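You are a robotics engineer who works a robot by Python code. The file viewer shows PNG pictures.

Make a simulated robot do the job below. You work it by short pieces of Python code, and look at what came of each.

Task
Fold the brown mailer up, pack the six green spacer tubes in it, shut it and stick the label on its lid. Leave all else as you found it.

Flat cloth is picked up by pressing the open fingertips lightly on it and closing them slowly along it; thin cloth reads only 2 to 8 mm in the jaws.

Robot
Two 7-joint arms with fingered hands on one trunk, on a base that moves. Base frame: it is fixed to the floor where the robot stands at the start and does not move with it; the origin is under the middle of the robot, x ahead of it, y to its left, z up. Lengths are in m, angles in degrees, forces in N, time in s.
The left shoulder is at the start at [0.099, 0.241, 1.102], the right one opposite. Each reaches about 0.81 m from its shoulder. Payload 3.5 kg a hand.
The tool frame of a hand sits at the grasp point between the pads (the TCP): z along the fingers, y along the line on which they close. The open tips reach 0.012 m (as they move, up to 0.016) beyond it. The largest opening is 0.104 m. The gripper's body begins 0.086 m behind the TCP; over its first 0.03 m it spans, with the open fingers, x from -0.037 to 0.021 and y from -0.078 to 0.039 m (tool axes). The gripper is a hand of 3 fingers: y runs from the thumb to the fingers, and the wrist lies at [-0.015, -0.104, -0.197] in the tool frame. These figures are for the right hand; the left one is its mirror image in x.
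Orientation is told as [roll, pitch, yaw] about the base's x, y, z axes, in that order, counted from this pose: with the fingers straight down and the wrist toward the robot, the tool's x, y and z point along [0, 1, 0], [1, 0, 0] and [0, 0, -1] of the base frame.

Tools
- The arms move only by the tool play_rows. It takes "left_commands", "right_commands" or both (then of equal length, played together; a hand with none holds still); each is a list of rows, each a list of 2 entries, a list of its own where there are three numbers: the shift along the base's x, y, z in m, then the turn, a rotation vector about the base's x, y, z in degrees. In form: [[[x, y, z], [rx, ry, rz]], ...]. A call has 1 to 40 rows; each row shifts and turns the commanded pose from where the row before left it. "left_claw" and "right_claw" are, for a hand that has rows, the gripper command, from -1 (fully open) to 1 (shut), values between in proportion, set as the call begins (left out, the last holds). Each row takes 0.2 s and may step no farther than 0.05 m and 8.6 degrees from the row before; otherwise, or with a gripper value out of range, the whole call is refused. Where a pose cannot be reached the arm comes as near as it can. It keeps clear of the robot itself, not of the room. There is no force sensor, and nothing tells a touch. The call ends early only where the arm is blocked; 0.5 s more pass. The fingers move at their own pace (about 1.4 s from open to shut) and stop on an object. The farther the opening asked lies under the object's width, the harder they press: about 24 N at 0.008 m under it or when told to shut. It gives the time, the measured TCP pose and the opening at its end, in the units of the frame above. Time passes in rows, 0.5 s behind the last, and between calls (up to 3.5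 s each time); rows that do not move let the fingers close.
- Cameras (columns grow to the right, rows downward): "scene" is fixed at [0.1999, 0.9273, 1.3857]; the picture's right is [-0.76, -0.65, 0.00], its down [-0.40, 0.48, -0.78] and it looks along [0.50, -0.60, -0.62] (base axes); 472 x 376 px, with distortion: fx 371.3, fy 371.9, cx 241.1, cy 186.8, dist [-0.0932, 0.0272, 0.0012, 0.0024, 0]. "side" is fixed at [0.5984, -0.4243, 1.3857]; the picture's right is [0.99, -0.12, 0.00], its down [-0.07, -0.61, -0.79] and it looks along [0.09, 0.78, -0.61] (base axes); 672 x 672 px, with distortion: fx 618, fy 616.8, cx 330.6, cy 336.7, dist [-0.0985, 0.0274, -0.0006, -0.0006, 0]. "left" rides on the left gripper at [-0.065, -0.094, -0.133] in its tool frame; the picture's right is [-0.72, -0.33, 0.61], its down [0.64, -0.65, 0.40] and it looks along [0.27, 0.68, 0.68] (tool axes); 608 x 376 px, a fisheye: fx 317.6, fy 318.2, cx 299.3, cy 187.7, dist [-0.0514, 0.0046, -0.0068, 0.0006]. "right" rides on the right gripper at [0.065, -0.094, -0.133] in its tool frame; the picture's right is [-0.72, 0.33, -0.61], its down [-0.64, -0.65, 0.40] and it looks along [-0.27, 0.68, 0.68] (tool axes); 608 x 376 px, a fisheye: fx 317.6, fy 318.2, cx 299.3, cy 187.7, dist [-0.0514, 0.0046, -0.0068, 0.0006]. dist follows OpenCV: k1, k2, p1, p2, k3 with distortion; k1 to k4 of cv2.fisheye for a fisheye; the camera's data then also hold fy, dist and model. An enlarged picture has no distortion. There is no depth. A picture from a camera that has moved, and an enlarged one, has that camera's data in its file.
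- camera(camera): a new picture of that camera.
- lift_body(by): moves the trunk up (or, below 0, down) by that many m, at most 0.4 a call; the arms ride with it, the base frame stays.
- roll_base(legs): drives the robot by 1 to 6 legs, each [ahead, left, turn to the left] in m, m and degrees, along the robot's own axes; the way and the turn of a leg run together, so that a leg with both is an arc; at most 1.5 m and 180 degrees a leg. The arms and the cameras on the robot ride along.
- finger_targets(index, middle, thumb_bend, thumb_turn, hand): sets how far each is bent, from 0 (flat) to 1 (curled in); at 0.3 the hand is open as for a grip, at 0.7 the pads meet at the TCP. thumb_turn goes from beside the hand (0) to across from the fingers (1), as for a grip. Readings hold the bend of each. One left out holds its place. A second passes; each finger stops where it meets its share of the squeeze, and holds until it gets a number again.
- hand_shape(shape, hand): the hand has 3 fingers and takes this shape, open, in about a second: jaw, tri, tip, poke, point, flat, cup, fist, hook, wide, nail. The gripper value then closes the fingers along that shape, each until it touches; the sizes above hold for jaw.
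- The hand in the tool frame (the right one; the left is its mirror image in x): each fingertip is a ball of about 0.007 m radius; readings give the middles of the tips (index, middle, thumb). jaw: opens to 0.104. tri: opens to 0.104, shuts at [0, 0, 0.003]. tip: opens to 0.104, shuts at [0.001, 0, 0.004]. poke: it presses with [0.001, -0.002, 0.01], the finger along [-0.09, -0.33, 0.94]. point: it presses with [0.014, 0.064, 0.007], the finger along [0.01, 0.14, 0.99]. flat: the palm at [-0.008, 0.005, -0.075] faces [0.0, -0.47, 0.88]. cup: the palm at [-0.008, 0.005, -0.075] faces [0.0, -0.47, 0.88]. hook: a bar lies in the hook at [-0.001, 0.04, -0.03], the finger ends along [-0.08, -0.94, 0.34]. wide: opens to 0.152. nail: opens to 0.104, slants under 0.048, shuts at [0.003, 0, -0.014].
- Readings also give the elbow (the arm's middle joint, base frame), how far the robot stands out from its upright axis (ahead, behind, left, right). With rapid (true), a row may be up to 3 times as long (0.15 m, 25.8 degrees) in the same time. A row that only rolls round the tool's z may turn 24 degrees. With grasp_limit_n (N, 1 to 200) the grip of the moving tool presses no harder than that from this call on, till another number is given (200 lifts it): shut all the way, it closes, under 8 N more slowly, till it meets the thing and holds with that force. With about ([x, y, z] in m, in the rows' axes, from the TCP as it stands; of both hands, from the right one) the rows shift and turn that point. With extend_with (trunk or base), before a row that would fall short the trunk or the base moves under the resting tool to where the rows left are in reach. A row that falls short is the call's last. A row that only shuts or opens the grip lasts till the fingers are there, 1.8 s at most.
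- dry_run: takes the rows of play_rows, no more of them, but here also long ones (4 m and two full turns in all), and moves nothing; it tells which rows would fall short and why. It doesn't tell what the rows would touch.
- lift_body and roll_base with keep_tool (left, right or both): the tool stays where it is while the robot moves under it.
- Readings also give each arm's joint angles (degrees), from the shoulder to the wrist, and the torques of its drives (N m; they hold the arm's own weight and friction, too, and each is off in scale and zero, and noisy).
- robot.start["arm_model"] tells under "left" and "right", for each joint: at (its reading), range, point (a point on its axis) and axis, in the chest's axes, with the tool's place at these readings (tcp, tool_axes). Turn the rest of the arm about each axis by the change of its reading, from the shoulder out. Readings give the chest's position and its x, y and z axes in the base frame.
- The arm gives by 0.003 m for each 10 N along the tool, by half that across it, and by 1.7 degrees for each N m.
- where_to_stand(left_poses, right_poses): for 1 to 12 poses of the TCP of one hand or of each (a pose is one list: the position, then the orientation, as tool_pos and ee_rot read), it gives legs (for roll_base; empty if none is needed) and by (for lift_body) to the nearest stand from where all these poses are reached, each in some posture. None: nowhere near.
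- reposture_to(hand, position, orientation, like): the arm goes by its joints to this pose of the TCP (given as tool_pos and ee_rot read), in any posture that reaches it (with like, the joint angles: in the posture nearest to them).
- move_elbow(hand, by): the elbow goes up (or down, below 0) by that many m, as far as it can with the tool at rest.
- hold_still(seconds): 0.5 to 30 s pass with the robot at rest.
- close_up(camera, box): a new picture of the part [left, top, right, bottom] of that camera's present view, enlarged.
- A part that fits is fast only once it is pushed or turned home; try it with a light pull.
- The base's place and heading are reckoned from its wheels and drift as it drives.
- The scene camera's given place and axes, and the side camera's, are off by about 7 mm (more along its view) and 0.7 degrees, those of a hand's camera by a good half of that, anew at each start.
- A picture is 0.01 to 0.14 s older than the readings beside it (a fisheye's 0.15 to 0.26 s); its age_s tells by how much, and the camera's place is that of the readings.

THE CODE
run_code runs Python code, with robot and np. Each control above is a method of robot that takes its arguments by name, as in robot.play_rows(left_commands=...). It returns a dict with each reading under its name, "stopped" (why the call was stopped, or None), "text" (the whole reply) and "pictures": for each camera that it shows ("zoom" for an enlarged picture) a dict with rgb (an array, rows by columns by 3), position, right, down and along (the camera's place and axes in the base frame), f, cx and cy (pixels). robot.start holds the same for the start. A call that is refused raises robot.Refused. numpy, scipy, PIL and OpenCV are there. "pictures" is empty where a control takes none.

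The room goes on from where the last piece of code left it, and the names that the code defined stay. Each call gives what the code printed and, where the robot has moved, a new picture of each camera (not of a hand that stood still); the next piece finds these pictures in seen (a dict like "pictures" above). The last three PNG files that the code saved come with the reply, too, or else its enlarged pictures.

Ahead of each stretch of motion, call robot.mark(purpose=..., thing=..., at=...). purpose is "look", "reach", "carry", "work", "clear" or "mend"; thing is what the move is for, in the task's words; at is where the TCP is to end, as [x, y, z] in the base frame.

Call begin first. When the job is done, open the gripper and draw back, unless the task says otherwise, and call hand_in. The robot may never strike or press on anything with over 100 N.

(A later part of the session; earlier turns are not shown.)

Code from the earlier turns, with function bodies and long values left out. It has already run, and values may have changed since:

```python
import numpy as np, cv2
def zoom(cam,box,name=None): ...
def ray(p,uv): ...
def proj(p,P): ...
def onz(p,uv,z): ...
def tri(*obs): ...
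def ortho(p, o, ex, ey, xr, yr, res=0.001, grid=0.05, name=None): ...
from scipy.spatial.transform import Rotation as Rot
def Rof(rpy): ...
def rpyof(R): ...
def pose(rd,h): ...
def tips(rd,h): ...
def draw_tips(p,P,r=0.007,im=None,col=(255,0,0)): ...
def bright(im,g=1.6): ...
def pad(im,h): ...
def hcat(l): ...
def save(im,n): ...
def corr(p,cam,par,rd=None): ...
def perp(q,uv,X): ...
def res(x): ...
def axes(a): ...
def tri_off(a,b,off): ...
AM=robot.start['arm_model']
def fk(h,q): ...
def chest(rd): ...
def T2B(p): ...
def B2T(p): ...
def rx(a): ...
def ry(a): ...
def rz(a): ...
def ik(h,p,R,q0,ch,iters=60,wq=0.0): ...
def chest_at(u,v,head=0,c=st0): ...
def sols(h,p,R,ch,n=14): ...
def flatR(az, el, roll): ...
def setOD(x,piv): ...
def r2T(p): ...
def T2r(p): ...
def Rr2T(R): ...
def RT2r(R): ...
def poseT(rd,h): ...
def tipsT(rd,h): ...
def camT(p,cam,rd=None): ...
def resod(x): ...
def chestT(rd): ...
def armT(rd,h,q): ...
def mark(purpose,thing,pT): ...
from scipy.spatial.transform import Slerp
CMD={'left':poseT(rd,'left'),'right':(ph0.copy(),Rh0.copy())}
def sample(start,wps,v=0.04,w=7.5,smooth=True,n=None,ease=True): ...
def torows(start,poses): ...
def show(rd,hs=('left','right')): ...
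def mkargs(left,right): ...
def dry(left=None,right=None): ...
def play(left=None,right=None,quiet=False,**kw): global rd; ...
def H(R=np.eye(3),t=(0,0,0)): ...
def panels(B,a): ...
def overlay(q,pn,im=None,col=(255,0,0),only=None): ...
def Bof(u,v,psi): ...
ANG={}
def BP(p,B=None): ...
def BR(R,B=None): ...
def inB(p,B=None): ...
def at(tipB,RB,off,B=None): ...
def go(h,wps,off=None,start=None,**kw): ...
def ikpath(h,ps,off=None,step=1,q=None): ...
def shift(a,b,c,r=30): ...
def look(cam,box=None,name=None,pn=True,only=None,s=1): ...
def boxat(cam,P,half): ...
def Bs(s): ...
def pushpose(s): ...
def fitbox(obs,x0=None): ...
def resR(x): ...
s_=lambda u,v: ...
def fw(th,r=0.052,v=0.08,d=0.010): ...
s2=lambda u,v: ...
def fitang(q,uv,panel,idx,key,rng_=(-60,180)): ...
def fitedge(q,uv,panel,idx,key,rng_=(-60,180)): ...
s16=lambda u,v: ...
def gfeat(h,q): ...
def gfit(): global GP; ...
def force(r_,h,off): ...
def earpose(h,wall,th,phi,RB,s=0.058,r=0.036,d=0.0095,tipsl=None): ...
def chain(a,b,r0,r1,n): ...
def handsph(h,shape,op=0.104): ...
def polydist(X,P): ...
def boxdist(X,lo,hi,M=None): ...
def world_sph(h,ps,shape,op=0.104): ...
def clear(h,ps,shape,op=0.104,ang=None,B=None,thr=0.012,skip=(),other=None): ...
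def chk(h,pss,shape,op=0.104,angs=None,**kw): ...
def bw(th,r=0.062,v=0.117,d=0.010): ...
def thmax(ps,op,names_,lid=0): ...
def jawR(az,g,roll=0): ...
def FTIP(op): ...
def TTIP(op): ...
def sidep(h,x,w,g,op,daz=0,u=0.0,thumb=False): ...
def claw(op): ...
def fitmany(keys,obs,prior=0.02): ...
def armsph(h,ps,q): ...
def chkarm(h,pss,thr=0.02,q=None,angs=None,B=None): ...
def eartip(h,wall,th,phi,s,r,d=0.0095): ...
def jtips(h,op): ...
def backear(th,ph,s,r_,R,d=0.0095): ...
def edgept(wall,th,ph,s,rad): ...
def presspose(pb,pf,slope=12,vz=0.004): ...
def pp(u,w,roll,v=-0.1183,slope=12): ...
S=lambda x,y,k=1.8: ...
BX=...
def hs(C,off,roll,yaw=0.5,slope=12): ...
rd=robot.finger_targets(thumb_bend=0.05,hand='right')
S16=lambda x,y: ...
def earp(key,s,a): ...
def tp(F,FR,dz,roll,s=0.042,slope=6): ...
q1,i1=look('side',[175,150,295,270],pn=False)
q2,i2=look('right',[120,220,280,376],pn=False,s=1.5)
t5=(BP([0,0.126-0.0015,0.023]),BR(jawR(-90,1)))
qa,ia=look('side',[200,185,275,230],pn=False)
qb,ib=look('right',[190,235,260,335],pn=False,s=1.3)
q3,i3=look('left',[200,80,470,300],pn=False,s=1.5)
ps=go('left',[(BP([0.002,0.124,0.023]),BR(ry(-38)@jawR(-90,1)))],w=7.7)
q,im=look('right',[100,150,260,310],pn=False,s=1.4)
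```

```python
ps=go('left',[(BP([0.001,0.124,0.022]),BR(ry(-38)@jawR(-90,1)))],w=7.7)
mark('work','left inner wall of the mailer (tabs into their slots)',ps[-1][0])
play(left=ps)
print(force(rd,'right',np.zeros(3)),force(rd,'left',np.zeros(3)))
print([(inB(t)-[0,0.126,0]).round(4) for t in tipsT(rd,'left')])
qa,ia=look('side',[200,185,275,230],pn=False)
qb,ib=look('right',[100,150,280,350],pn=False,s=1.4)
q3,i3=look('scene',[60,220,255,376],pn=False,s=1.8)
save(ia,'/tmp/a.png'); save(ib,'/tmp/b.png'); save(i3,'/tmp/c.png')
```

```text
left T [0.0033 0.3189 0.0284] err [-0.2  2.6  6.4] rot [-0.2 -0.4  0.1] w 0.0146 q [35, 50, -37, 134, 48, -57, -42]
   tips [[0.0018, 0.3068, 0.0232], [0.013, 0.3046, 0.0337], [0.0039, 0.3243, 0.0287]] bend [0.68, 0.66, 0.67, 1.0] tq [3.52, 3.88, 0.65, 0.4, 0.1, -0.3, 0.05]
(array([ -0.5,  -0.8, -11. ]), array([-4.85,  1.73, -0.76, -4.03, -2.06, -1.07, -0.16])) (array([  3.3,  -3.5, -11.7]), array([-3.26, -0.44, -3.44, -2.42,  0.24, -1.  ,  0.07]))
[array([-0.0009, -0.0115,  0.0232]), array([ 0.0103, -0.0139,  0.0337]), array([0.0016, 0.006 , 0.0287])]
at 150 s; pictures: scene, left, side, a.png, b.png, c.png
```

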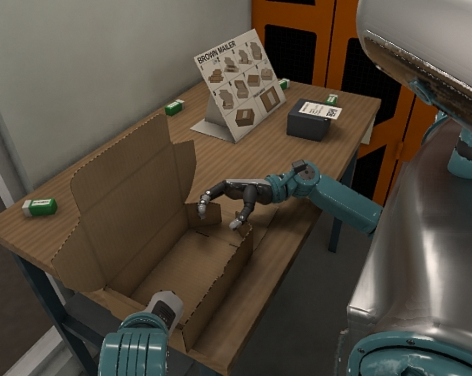

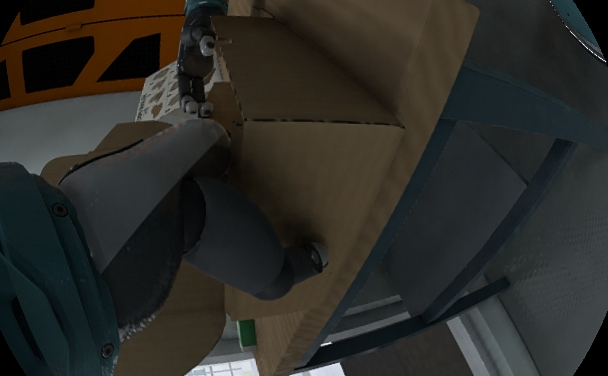

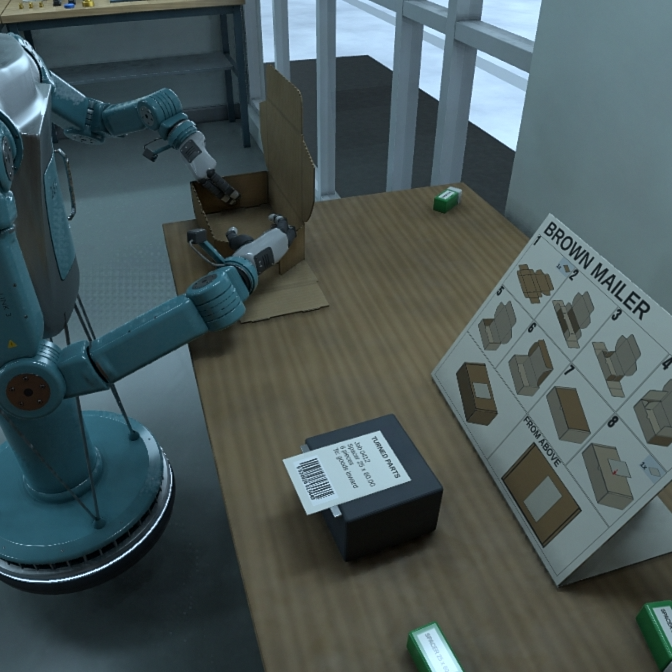

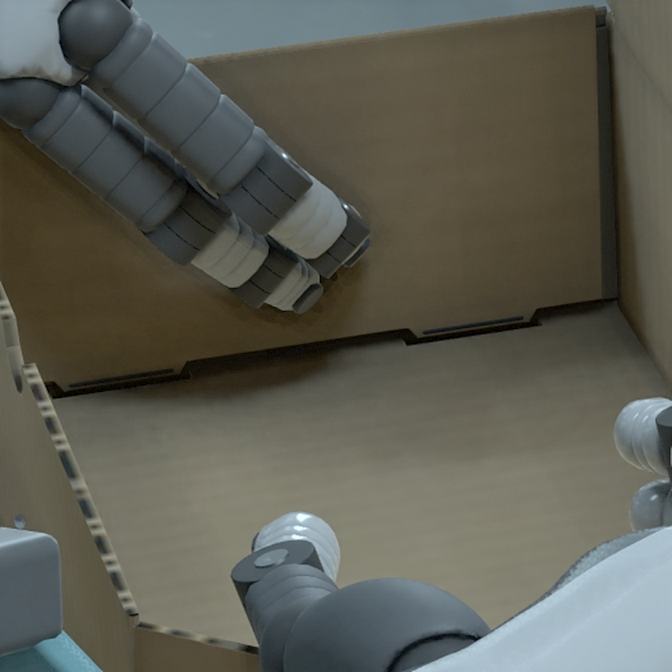

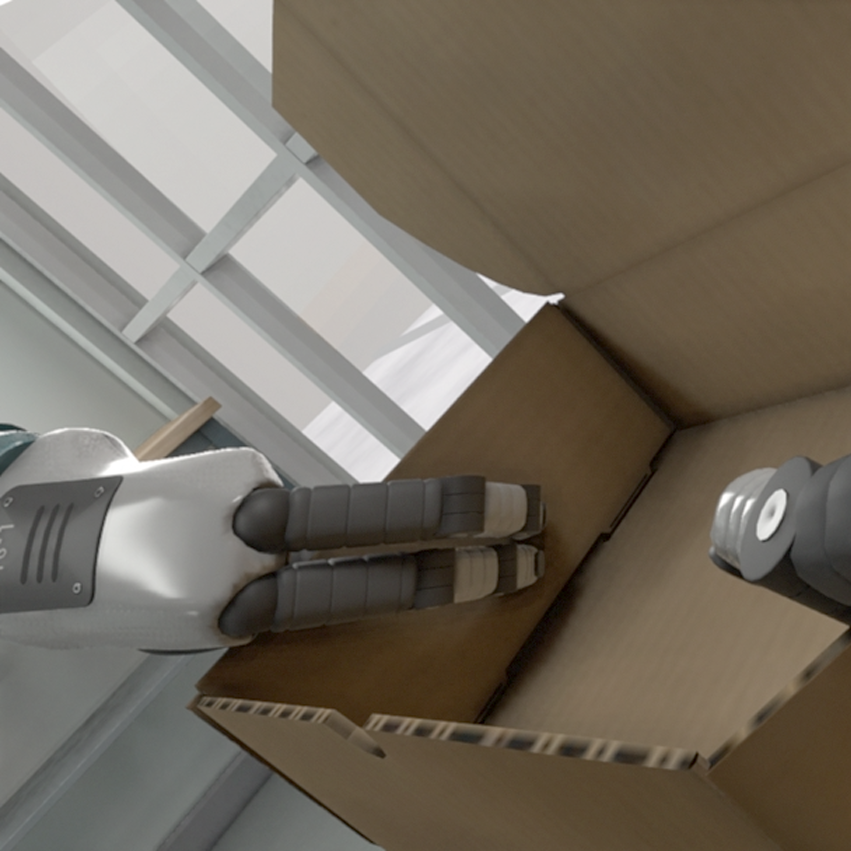

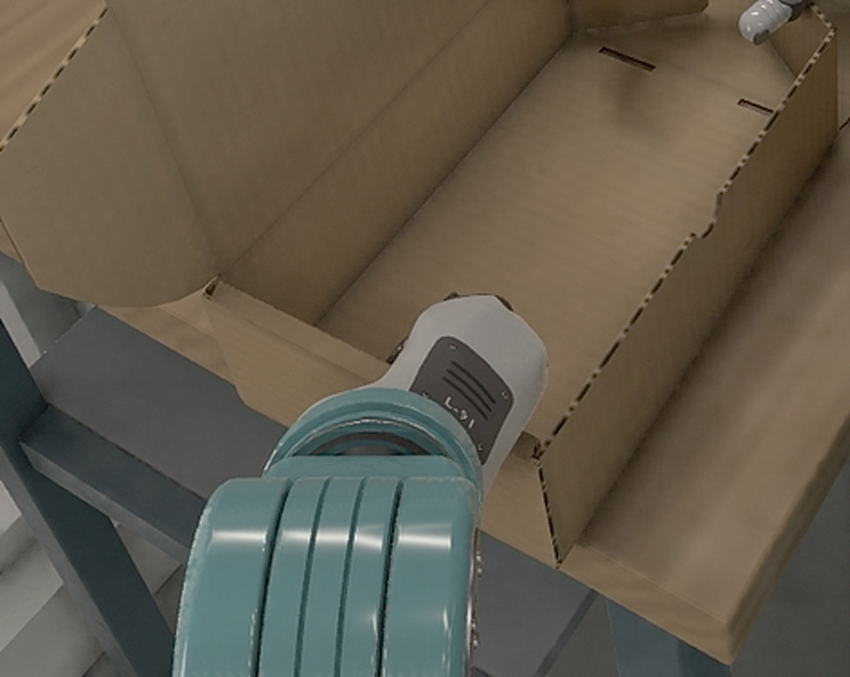

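```python
q3,i3=look('left',[170,90,290,220],pn=False,s=1.5)
save(np.clip(i3.astype(float)*1.6,0,255).astype(np.uint8),'/tmp/c.png')
print(inB(q3['position']))
```

```text
[-0.1328  0.2242  0.0965]
at 150 s; pictures: c.png
```

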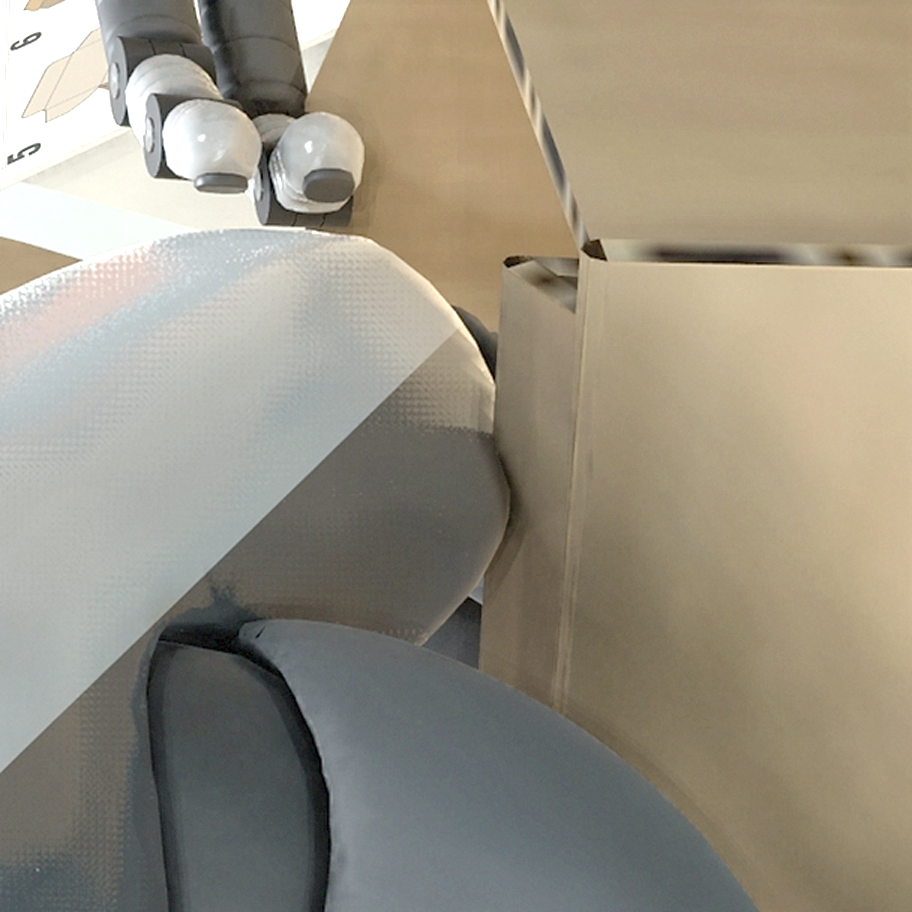

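```python
ps=go('left',[(BP([0.001,0.1245,0.011]),BR(ry(-39)@jawR(-90,1)))],n=2)
mark('work','left inner wall of the mailer (tabs into their slots)',ps[-1][0])
play(left=ps)
print(rd['text'][:100], rd['text'][-300:])
print(force(rd,'right',np.zeros(3)),force(rd,'left',np.zeros(3)))
print([(inB(t)-[0,0.126,0]).round(4) for t in tipsT(rd,'left')])
qa,ia=look('side',[200,185,275,230],pn=False)
qb,ib=look('right',[160,220,260,350],pn=False,s=1.4)
q3,i3=look('left',[170,90,290,220],pn=False,s=1.5)
save(ia,'/tmp/a.png'); save(ib,'/tmp/b.png'); save(np.clip(i3.astype(float)*1.6,0,255).astype(np.uint8),'/tmp/c.png')
```

```text
left T [0.002  0.3185 0.0226] err [-1.5  1.7 11.6] rot [-0.7 -0.7  0. ] w 0.0147 q [33, 50, -37, 133, 47, -54, -42]
   tips [[0.0006, 0.3063, 0.0175], [0.0129, 0.3064, 0.0293], [0.0043, 0.3232, 0.0241]] bend [0.68, 0.67, 0.67, 1.0] tq [-0.16, 4.94, -3.07, -2.69, 0.54, -2.01, 0.25]
t: 150.4
left_tool_pos: [0.53, 0.7845, 0.8243]
left_ee_rot: [39.7, -1.5, -77.5]
left_gripper_width:  turn about the tool's z of: [230.0, -80.0]
trunk travel left (down, up): [-0.2, 0.554]
robot x, y, heading: [0.0939, 0.5571, 10.7]
stands out: [0.543, 0.24, 0.535, 0.37]
chest position: [0.1714, 0.5723, 1.1074]
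chest axes: [[0.9582, 0.1851, -0.2183], [-0.1896, 0.9819, 0.0], [0.2143, 0.0414, 0.9759]]
(array([ -1.4,  -1.1, -11. ]), array([-4.42,  2.5 , -0.93, -4.04, -1.99, -1.22, -0.17])) (array([  4. ,  -4.2, -23.4]), array([-6.78,  0.53, -7.14, -5.63,  0.67, -2.73,  0.28]))
[array([-0.0021, -0.0119,  0.0175]), array([ 0.0102, -0.0121,  0.0293]), array([0.002 , 0.0049, 0.0241])]
at 150 s; pictures: scene, left, side, a.png, b.png, c.png
```

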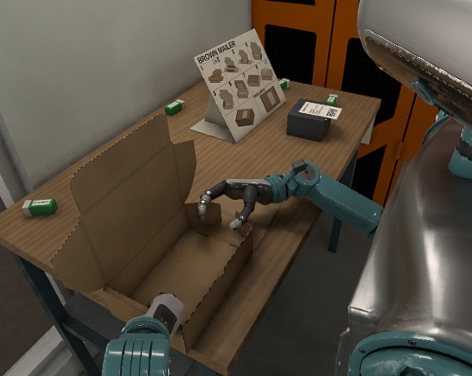

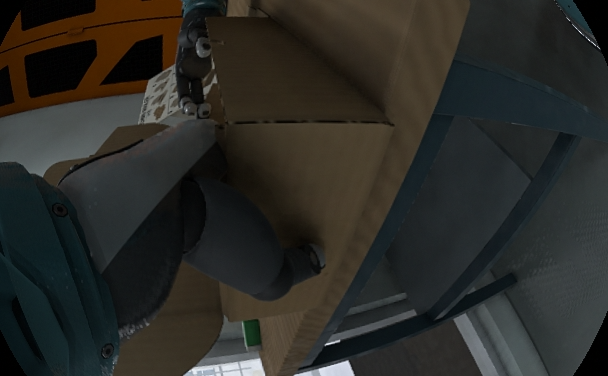

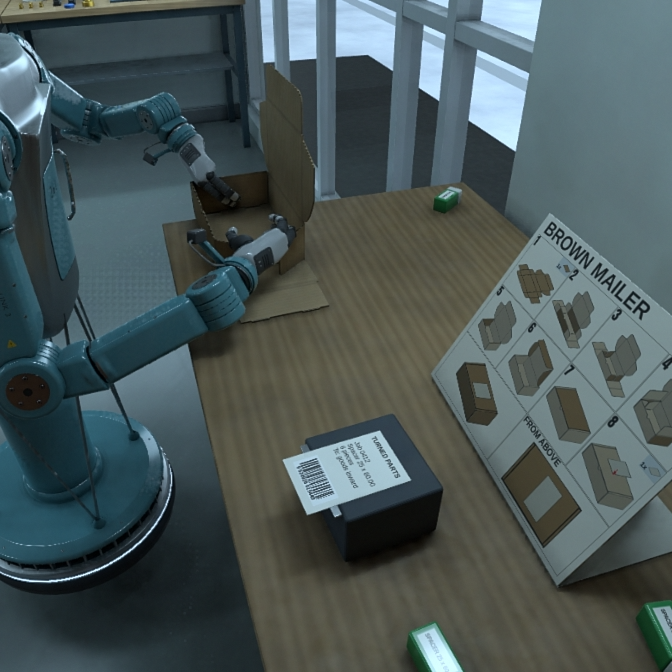

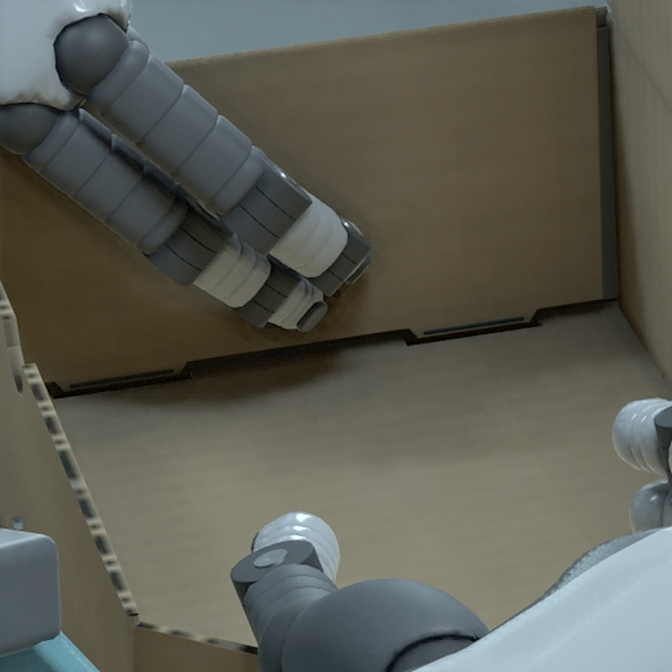

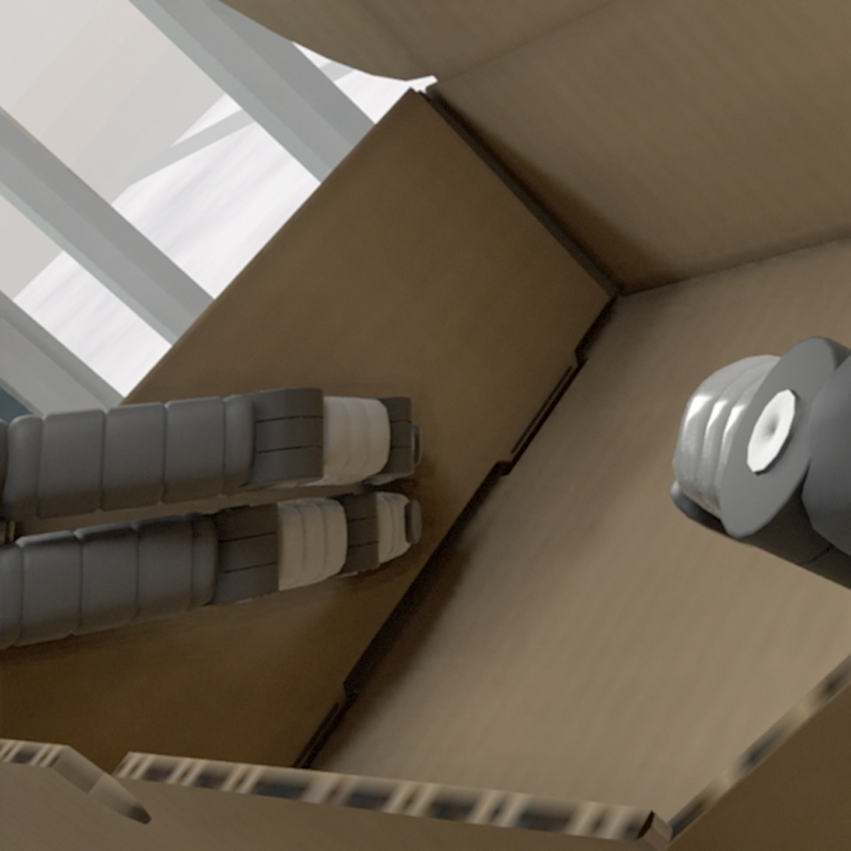

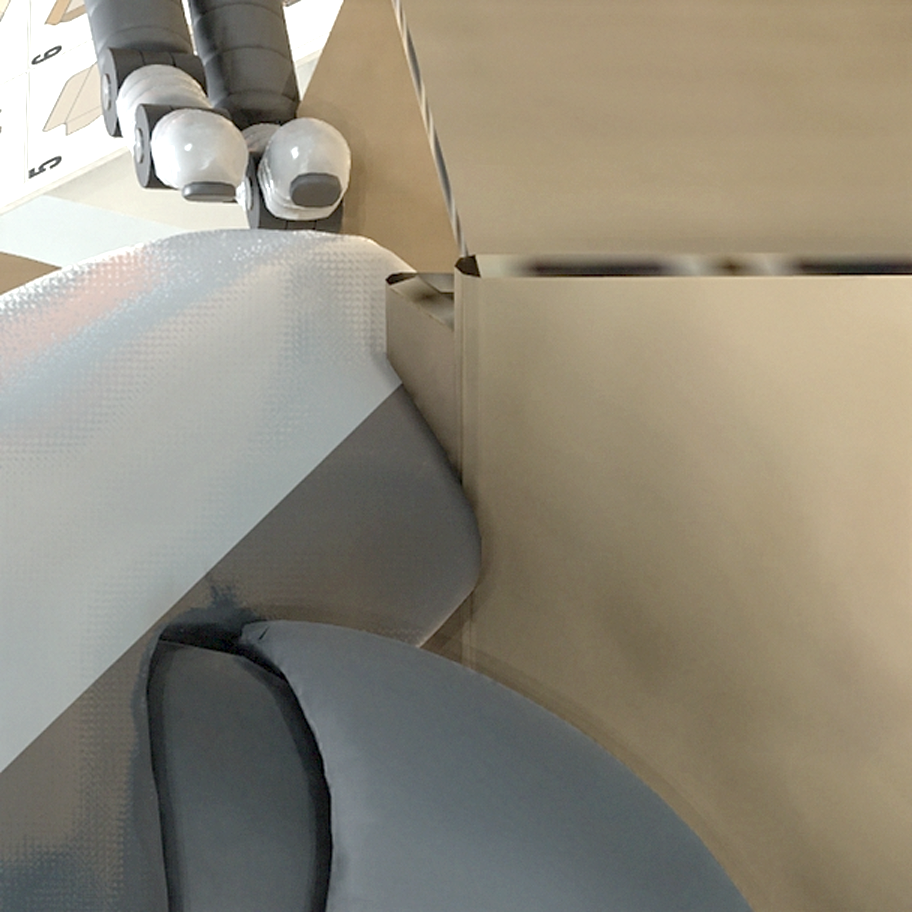

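```python
ps=go('left',[(BP([0.011,0.125,0.012]),BR(ry(-43)@jawR(-90,1)))],n=3)
mark('work','left inner wall of the mailer (tabs into their slots)',ps[-1][0])
play(left=ps,left_claw=1,grasp_limit_n=10)
print(force(rd,'right',np.zeros(3)),force(rd,'left',np.zeros(3)))
print([(inB(t)-[0,0.126,0]).round(4) for t in tipsT(rd,'left')])
qa,ia=look('side',[200,185,275,230],pn=False)
qb,ib=look('right',[160,220,260,350],pn=False,s=1.4)
q3,i3=look('left',[150,90,290,220],pn=False,s=1.5)
save(ia,'/tmp/a.png'); save(ib,'/tmp/b.png'); save(np.clip(i3.astype(float)*1.6,0,255).astype(np.uint8),'/tmp/c.png')
```

```text
left T [0.0075 0.3155 0.0206] err [-6.  -2.1  8.6] rot [-0.5  1.3  0.2] w 0.0143 q [32, 50, -37, 133, 44, -54, -43]
   tips [[0.005, 0.3035, 0.0145], [0.018, 0.3016, 0.0265], [0.0081, 0.3236, 0.0195]] bend [0.68, 0.66, 0.67, 1.0] tq [2.28, 6.83, 0.07, -3.96, -1.36, -1.47, -0.56]
(array([ -1.3,  -1. , -10.2]), array([-4.71,  1.97, -0.82, -3.42, -1.86, -1.08, -0.2 ])) (array([ 13.9,  -1.4, -21.1]), array([-4.31,  2.49, -3.97, -6.98, -1.2 , -2.19, -0.53]))
[array([ 0.0022, -0.0148,  0.0145]), array([ 0.0151, -0.0171,  0.0265]), array([0.0058, 0.0052, 0.0195])]
at 152 s; pictures: scene, left, side, a.png, b.png, c.png
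```

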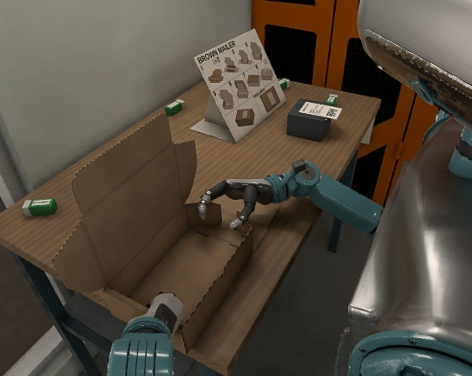

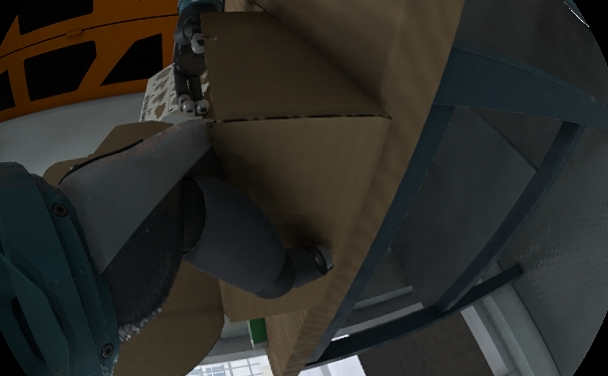

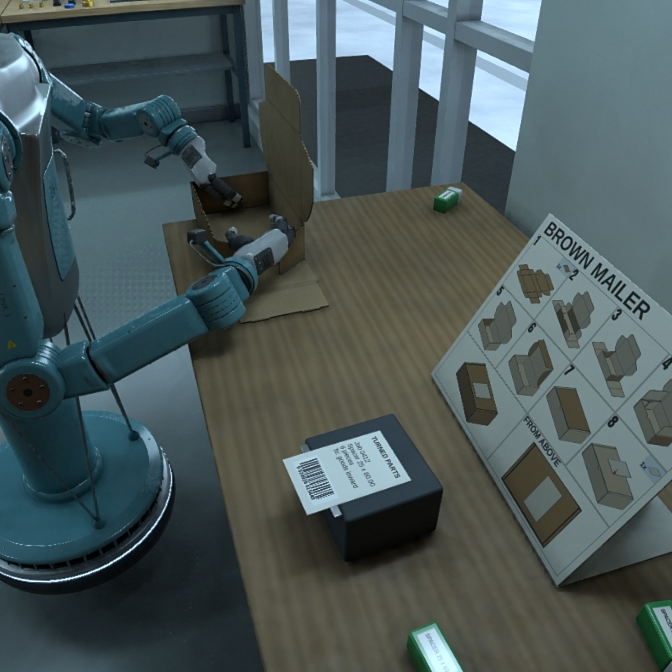

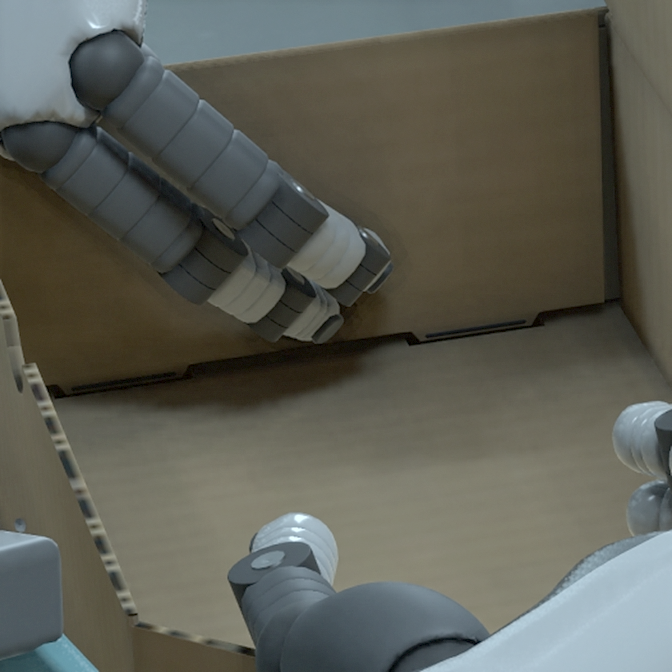

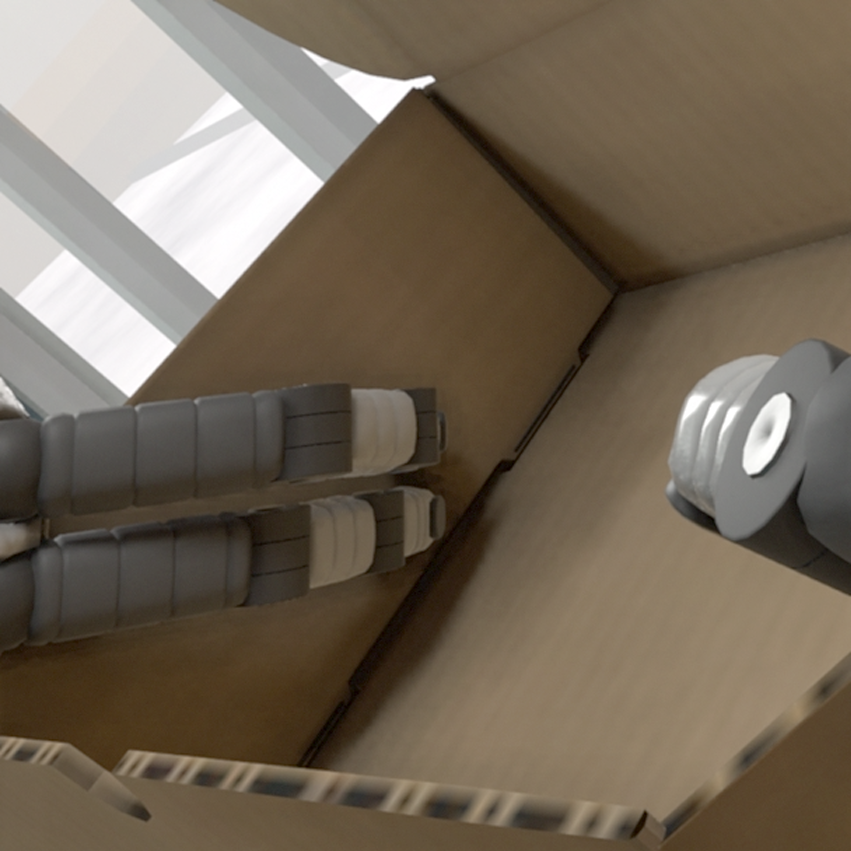

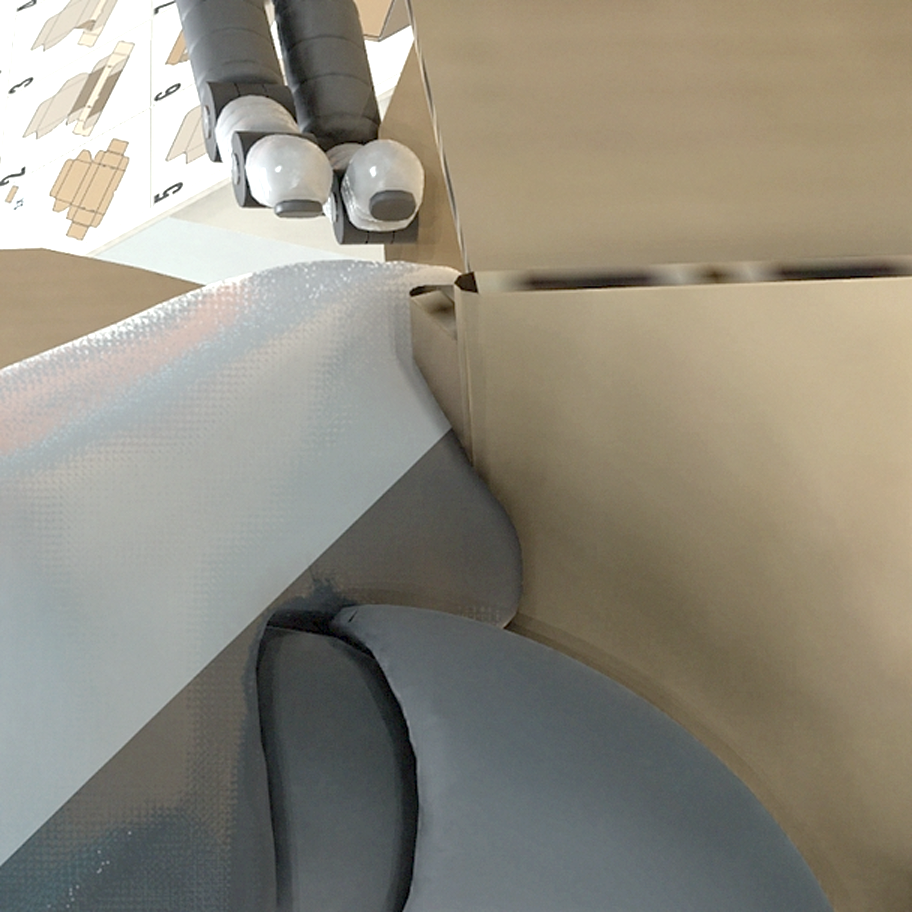

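```python
ps=go('left',[(BP([0.006,0.1245,0.003]),BR(ry(-43)@jawR(-90,1)))],n=2)
mark('work','left inner wall of the mailer (tabs into their slots)',ps[-1][0])
play(left=ps,left_claw=1,grasp_limit_n=16)
print(force(rd,'right',np.zeros(3)),force(rd,'left',np.zeros(3)))
print([(inB(t)-[0,0.126,0]).round(4) for t in tipsT(rd,'left')])
qa,ia=look('side',[200,185,275,230],pn=False)
qb,ib=look('right',[160,220,260,350],pn=False,s=1.4)
q3,i3=look('left',[150,90,290,220],pn=False,s=1.5)
save(ia,'/tmp/a.png'); save(ib,'/tmp/b.png'); save(np.clip(i3.astype(float)*1.6,0,255).astype(np.uint8),'/tmp/c.png')
```

```text
left T [0.0061 0.3161 0.0204] err [-2.4 -0.8 17.4] rot [-0.7  1.6  0.6] w 0.0139 q [32, 50, -38, 133, 43, -54, -42]
   tips [[0.0038, 0.3041, 0.0143], [0.0159, 0.3032, 0.0268], [0.0074, 0.3248, 0.0203]] bend [0.69, 0.67, 0.66, 1.0] tq [-4.59, 8.45, -6.72, -5.3, 0.37, -3.62, -0.59]
(array([ -0.7,  -0.4, -10.8]), array([-4.28,  2.09, -0.95, -3.88, -1.97, -1.11, -0.23])) (array([  8.2,  -2.9, -34.5]), array([-11.15,   4.12, -10.74,  -8.36,   0.53,  -4.34,  -0.56]))
[array([ 0.0011, -0.0142,  0.0143]), array([ 0.0131, -0.0154,  0.0268]), array([0.0051, 0.0064, 0.0203])]
at 153 s; pictures: scene, side, a.png, b.png, c.png
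```

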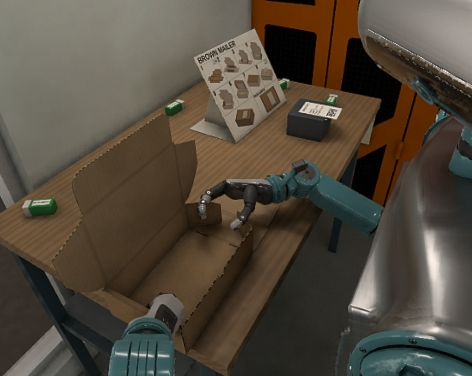

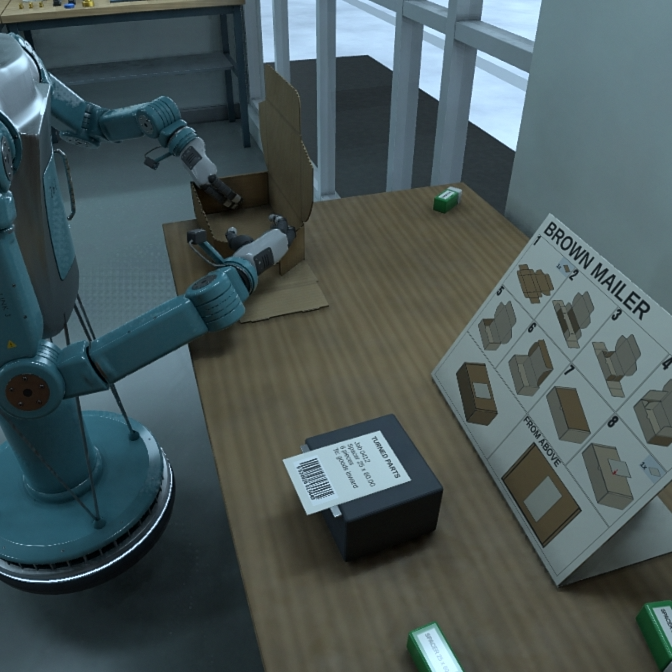

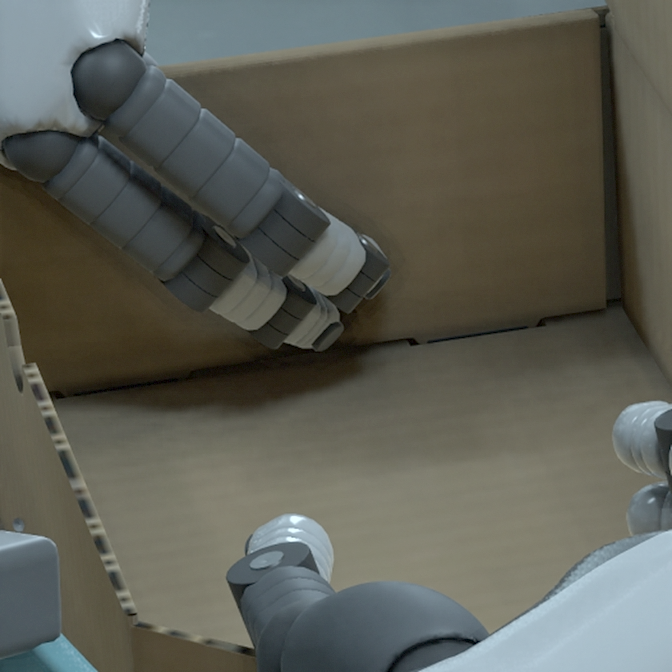

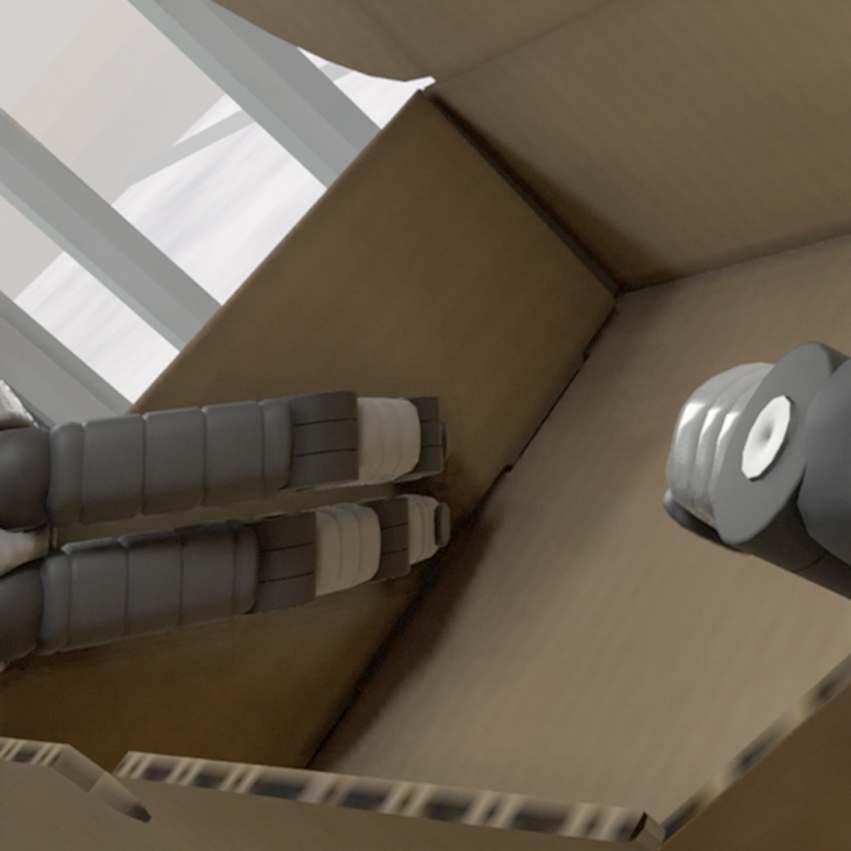

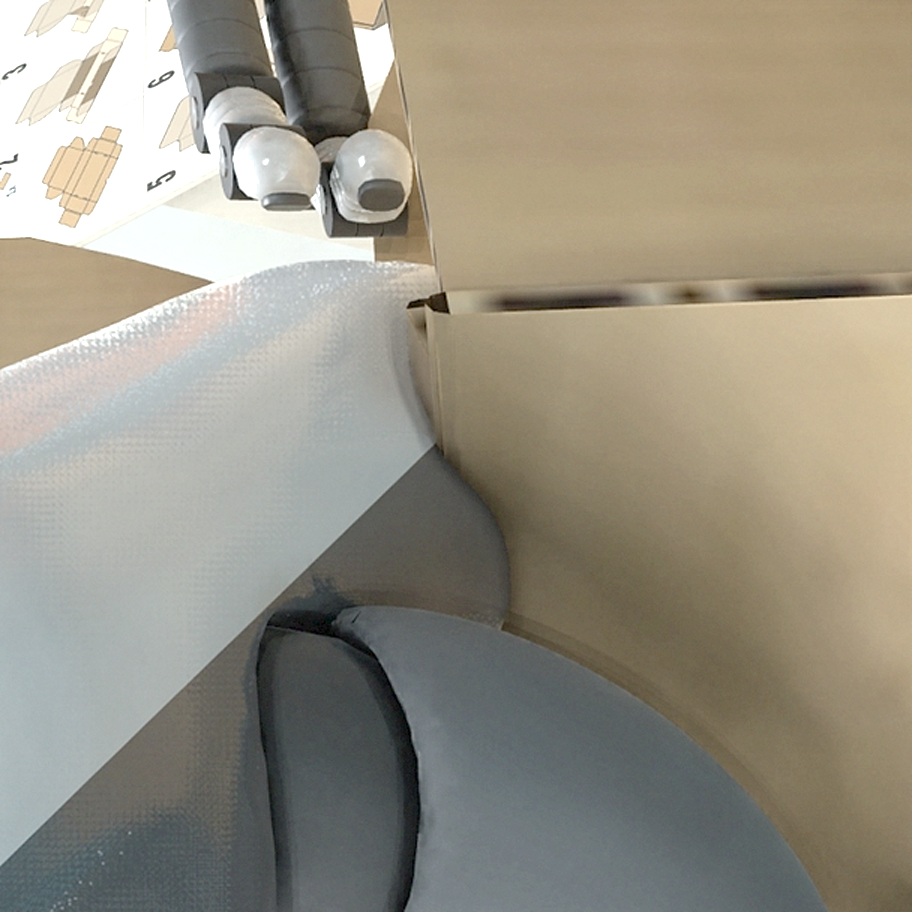

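```python
ANG.update(oL=90,sL=88,iL=92,FL=90,BL=90,F=89,B=89,FR=63,BR=57)
print({h:np.round(AM[h]['range']).tolist() for h in AM})
BX0=BX.copy()
def trial(psi,c,vv=0.066,verbose=True):
    global BX
    keep=BX; r=np.radians(psi)
    BX=Bof(c-0.126*np.sin(r),vv+0.126*np.cos(r),psi); print('psi',psi,'box',BX[:2,3].round(3),'corner',BP([-0.075,-0.278,0]).round(3))
    L=[('pinch',(BP([0.004,0.1245,0.0215]),BR(ry(-43)@jawR(-90,1)))),('up',(BP([-0.03,0.05,0.12]),BR(ry(-15)@jawR(-90,8)))),('ears',at([0,-0.062,0.007],jawR(-90,12),TTIP(0.104))),('roll',at([0,-0.062,0.007],jawR(-90,40),TTIP(0.104))),('hold',(BP([0,0.03,0.01]),BR(jawR(-50,0))))]
    Rr=[('mid',sidep('right',0.14,0.12,50,0.07,20,-0.10)),('under',sidep('right',0.14,-0.015,85,0.07,0,-0.064)),('25',sidep('right',0.128,0.048,85,0.07,0,-0.06)),('50',sidep('right',0.093,0.097,75,0.07,0,-0.04)),('75',sidep('right',0.04,0.118,62,0.07,0,0)),('level',sidep('right',0.0105,0.04,34,0.07,0,0,thumb=True)),('pinch',(BP([0.004,-0.1215,0.04]),BR(jawR(90,2)))),('press',(BP([0.006,-0.1235,0.015]),BR(ry(-43)@jawR(90,1))))]
    for h,LL in(('left',L),('right',Rr)):
        q=rd[h+'_joint angles']; prev=CMD[h]
        for n,ps in LL:
            for p,R in sample(prev,[ps],v=0.04,w=10): q,e,pts=ik(h,p,R,q,chestT(rd),wq=0.3)
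            prev=ps; print(' ',h,n,q.round(0),round(e,4),'wr',pts[5].round(3),'el',pts[3].round(2))
    BX=keep
trial(-27,-0.052); trial(-38,-0.034)
```

```text
{'left': [[-66.0, 170.0], [-23.0, 147.0], [-147.0, 147.0], [2.0, 144.0], [-164.0, 164.0], [-115.0, 115.0], [-172.0, 172.0]], 'right': [[-66.0, 170.0], [-23.0, 147.0], [-147.0, 147.0], [2.0, 144.0], [-164.0, 164.0], [-115.0, 115.0], [-172.0, 172.0]]}
psi -27 box [0.005 0.178] corner [-0.188 -0.035  0.   ]
  left pinch [ 53.  45. -48. 106.  90. -53. -94.] 0.0 wr [0.005 0.439 0.175] el [-0.2   0.62  0.14]
  left up [ 74.  34. -52. 103. 102. -79. -61.] 0.0 wr [0.032 0.368 0.299] el [-0.13  0.57  0.19]
  left ears [ 71.   7. -66.  83.  94. -71. -54.] 0.0 wr [0.03  0.193 0.193] el [-0.11  0.43  0.15]
  left roll [ 59.  10. -52.  75. 114. -73. -76.] 0.0 wr [0.065 0.262 0.131] el [-0.14  0.45  0.11]
  left hold [ 70.  30. -66. 103.  72. -65. -13.] 0.0 wr [0.01  0.31  0.207] el [-0.13  0.55  0.16]
  right mid [-43.  -5.  47. 143. 118. -72. -79.] 0.0394 wr [-0.385 -0.207  0.113] el [-0.61 -0.05  0.11]
  right under [  -7.    6.   25.   77.  133. -107. -112.] 0.0 wr [-0.256 -0.227 -0.143] el [-0.45 -0.1   0.01]
  right 25 [ -12.    4.   26.   96.  136.  -98. -102.] 0.0 wr [-0.247 -0.218 -0.08 ] el [-0.48 -0.09  0.02]
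  right 50 [-13.   7.  25. 114. 128. -83. -89.] 0.0 wr [-0.222 -0.212  0.008] el [-0.48 -0.11  0.02]
  right 75 [ -4.  16.  19. 122. 114. -69. -73.] 0.0 wr [-0.168 -0.196  0.084] el [-0.44 -0.15  0.02]
  right level [ 15.  26.  -7. 131.  72. -64. -33.] 0.0 wr [-0.118 -0.096  0.171] el [-0.34 -0.19  0.03]
  right pinch [ 37.  30. -25. 129.  58. -92.  -9.] 0.0 wr [-0.083 -0.038  0.233] el [-0.24 -0.2   0.07]
  right press [ 27.  35. -51. 143.  -2. -80. -13.] 0.0109 wr [-0.199  0.025  0.163] el [-0.3  -0.21  0.05]
psi -38 box [0.044 0.165] corner [-0.187 -0.008  0.   ]
  left pinch [  64.   32.  -50.   80.  100.  -66. -115.] 0.0 wr [0.093 0.421 0.175] el [-0.15  0.56  0.15]
  left up [ 82.  24. -56.  80. 108. -88. -81.] 0.0 wr [0.106 0.346 0.299] el [-0.1   0.52  0.22]
  left ears [ 76.   1. -68.  66. 103. -79. -71.] 0.0 wr [0.07  0.175 0.193] el [-0.1   0.4   0.17]
  left roll [ 69.   0. -55.  50. 120. -89. -89.] 0.0 wr [0.118 0.236 0.131] el [-0.11  0.4   0.15]
  left hold [ 77.  22. -70.  83.  86. -65. -35.] 0.0 wr [0.073 0.294 0.207] el [-0.1   0.51  0.19]
  right mid [-61. -14.  29. 143. 115. -57. -95.] 0.102 wr [-0.44  -0.138  0.084] el [-0.65  0.    0.19]
  right under [ -15.    3.   21.   84.  137.  -96. -122.] 0.0 wr [-0.29  -0.182 -0.143] el [-0.49 -0.08  0.02]
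  right 25 [ -19.    1.   22.  102.  138.  -87. -113.] 0.0 wr [-0.279 -0.175 -0.08 ] el [-0.51 -0.07  0.03]
  right 50 [-21.   5.  21. 121. 129. -70. -98.] 0.0 wr [-0.254 -0.175  0.008] el [-0.52 -0.09  0.04]
  right 75 [-12.  17.  15. 129. 111. -52. -76.] 0.0 wr [-0.198 -0.169  0.084] el [-0.47 -0.15  0.03]
  right level [ 14.  29. -11. 134.  57. -56. -19.] 0.0 wr [-0.129 -0.081  0.171] el [-0.34 -0.2   0.03]
  right pinch [ 38.  29. -27. 129.  50. -91.   0.] 0.0 wr [-0.085 -0.03   0.233] el [-0.24 -0.19  0.07]
  right press [ 34.  30. -58. 140.  -9. -90.  -3.] 0.0 wr [-0.19   0.055  0.168] el [-0.26 -0.19  0.05]
at 153 s; pictures: none, as the robot has not moved
```

```python
def Bcrease(psi,c,vv): r=np.radians(psi); return Bof(c-0.126*np.sin(r),vv+0.126*np.cos(r),psi)
B1=Bcrease(-20,-0.067,0.058); print(B1[:2,3],BP([-0.075,-0.278,0],B1),BP([-0.08,0.126,0],B1),BP([-0.08,-0.126,0],B1))
def withB(B,f):
    global BX
    k=BX; BX=B
    try: return f()
    finally: BX=k
pin=lambda:(BP([0.005,0.124,0.022]),BR(ry(-43)@jawR(-90,1)))
l0=pin(); l1=withB(B1,pin)
pR,RR=CMD['right']
rA=(pR+[-0.003,-0.006,0.030],RR)
rB=(np.array([-0.075,-0.03,0.115]),rz(-5)@jawR(90,80)@rz(0)) 
def rollz(R,a): return R@rz(a)
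Rend=withB(B1,lambda:sidep('right',0.19,-0.030,85,0.07,0,-0.066))
print('Rend',Rend[0],'rel rot',np.degrees(Rot.from_matrix(RR.T@Rend[1]).as_rotvec()).round(0))
sl=Slerp([0,1],Rot.from_matrix([RR,Rend[1]]))
rB=(np.array([-0.075,-0.025,0.115]),sl(0.22).as_matrix()); rC=(np.array([-0.165,-0.085,0.055]),sl(0.58).as_matrix()); rD=(np.array([-0.198,-0.098,-0.03]),sl(0.92).as_matrix())
psR=go('right',[rA,rB,rC,rD,Rend],v=0.045,w=8.2); print(len(psR))
psL=go('left',[l0],n=2)+[l0,l0]; psL+=go('left',[l1],start=l0,n=7); psL+=[l1]*(len(psR)-len(psL))
for i,ps in enumerate(psR):
    f=np.clip((i-3)/7,0,1); B=Bof(*((1-f)*np.array([BX[0,3],BX[1,3],1.4])+f*np.array([B1[0,3],B1[1,3],-20])))
    c=clear('right',ps,'jaw',0.07 if i>2 else 0.06,B=B,thr=0.02)
    if c: print(i,c)
chkarm('right',psR,B=B1); dry(left=psL,right=psR)
```

```text
[-0.0239  0.1764] [-0.1895 -0.0592  0.    ] [-0.056   0.3222  0.    ] [-0.1422  0.0854  0.    ]
Rend [-0.1966 -0.1051 -0.071 ] rel rot [-16. -16. -82.]
14
0 [('BR', 'middle', 11), ('FR', 'thumb', 16)]
  arm 13 [] 0.0049 [  -3.   26.    9.   58.  148. -114. -121.]
  end q [  -3.   26.    9.   58.  148. -114. -121.] elbow [-0.42 -0.19  0.03]
DRY: every row is in reach
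left fingertips at the last pose, as now bent (base frame): [[0.552, 0.753, 0.817], [0.564, 0.749, 0.83], [0.56, 0.771, 0.824]]
right fingertips at the last pose, as now bent (base frame): [[0.417, 0.338, 0.765], [0.434, 0.335, 0.765], [0.422, 0.33, 0.694]]
at 153 s; pictures: scene, side
```

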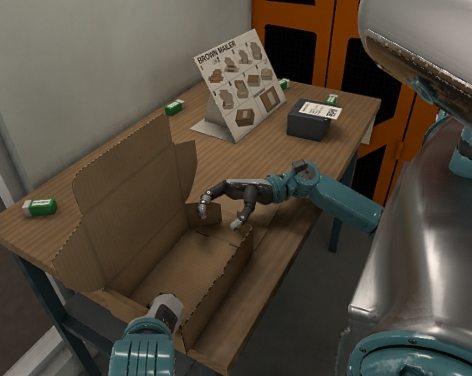

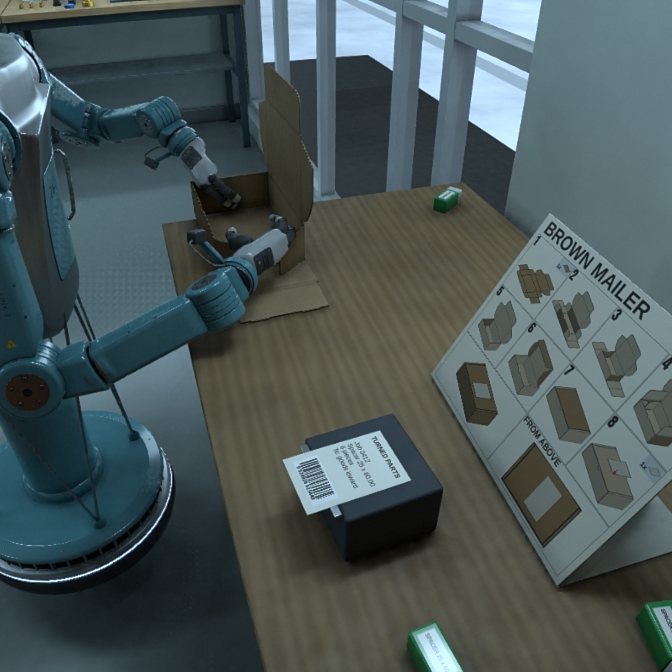

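```python
Rend=withB(B1,lambda:sidep('right',0.185,-0.030,80,0.07,14,-0.078))
sl=Slerp([0,1],Rot.from_matrix([RR,Rend[1]]))
rB=(np.array([-0.072,-0.025,0.115]),sl(0.2).as_matrix()); rC=(np.array([-0.16,-0.09,0.05]),sl(0.56).as_matrix()); rD=(np.array([-0.2,-0.098,-0.03]),sl(0.9).as_matrix())
psR=go('right',[rA,rB,rC,rD,Rend],v=0.045,w=8.2); print(len(psR))
psL=go('left',[l0],n=2)+[l0,l0]; psL+=go('left',[l1],start=l0,n=8); psL+=[l1]*(len(psR)-len(psL))
bad=[]
for i,ps in enumerate(psR):
    f=np.clip((i-3)/8,0,1); B=Bof(*((1-f)*np.array([BX[0,3],BX[1,3],1.4])+f*np.array([B1[0,3],B1[1,3],-20])))
    c=clear('right',ps,'jaw',0.07 if i>2 else 0.06,B=B,thr=0.015)
    if c and i>0: bad.append((i,c))
print(bad); chkarm('right',psR,B=B1); r=dry(left=psL,right=psR)
if not bad and 'every row' in r['text']:
    mark('carry','brown mailer (swung so that its right flap overhangs the table edge)',l1[0])
    play(left=psL,right=psR,right_claw=claw(0.07))
    BX=B1.copy()
    q1,i1=look('side',[130,130,350,350],pn=True,only=['base','F','B','FR','BR','oR','iR','oL'])
    q3,i3=look('scene',[60,150,340,376],pn=True,only=['base','F','B','FR','BR','oR','iR','oL'],s=1.8)
    save(i1,'/tmp/a.png'); save(i3,'/tmp/c.png')
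```

```text
14
[]
  end q [  -8.    5.   41.   74.  129. -114. -110.] elbow [-0.46 -0.1   0.01]
DRY: every row is in reach
left fingertips at the last pose, as now bent (base frame): [[0.552, 0.753, 0.817], [0.563, 0.749, 0.83], [0.56, 0.771, 0.824]]
right fingertips at the last pose, as now bent (base frame): [[0.406, 0.346, 0.765], [0.422, 0.339, 0.765], [0.406, 0.331, 0.695]]
left T [0.0243 0.2925 0.0229] err [1.1 1.3 0.9] rot [ 0.3  0.3 -0.3] w 0.0134 q [45, 50, -44, 121, 76, -50, -77]
   tips [[0.0174, 0.282, 0.0162], [0.0284, 0.2757, 0.0292], [0.0282, 0.2988, 0.0222]] bend [0.67, 0.66, 0.67, 1.0] tq [7.93, 3.99, 4.63, 1.93, -0.19, 0.52, -0.12]
right T [-0.209  -0.096  -0.0706] err [ 0.8  2.4 -0.4] rot [ 0.  -0.1 -0. ] w 0.0682 q [-14, 12, 29, 75, 139, -106, -118]
   tips [[-0.2078, -0.0832, -0.0302], [-0.1935, -0.0932, -0.0295], [-0.2121, -0.1007, -0.1133]] bend [0.43, 0.43, 0.45, 0.99] tq [-1.43, 5.21, 2.18, 3.78, 0.62, -0.34, -0.06]
at 156 s; pictures: scene, right, left, side, a.png, c.png
```

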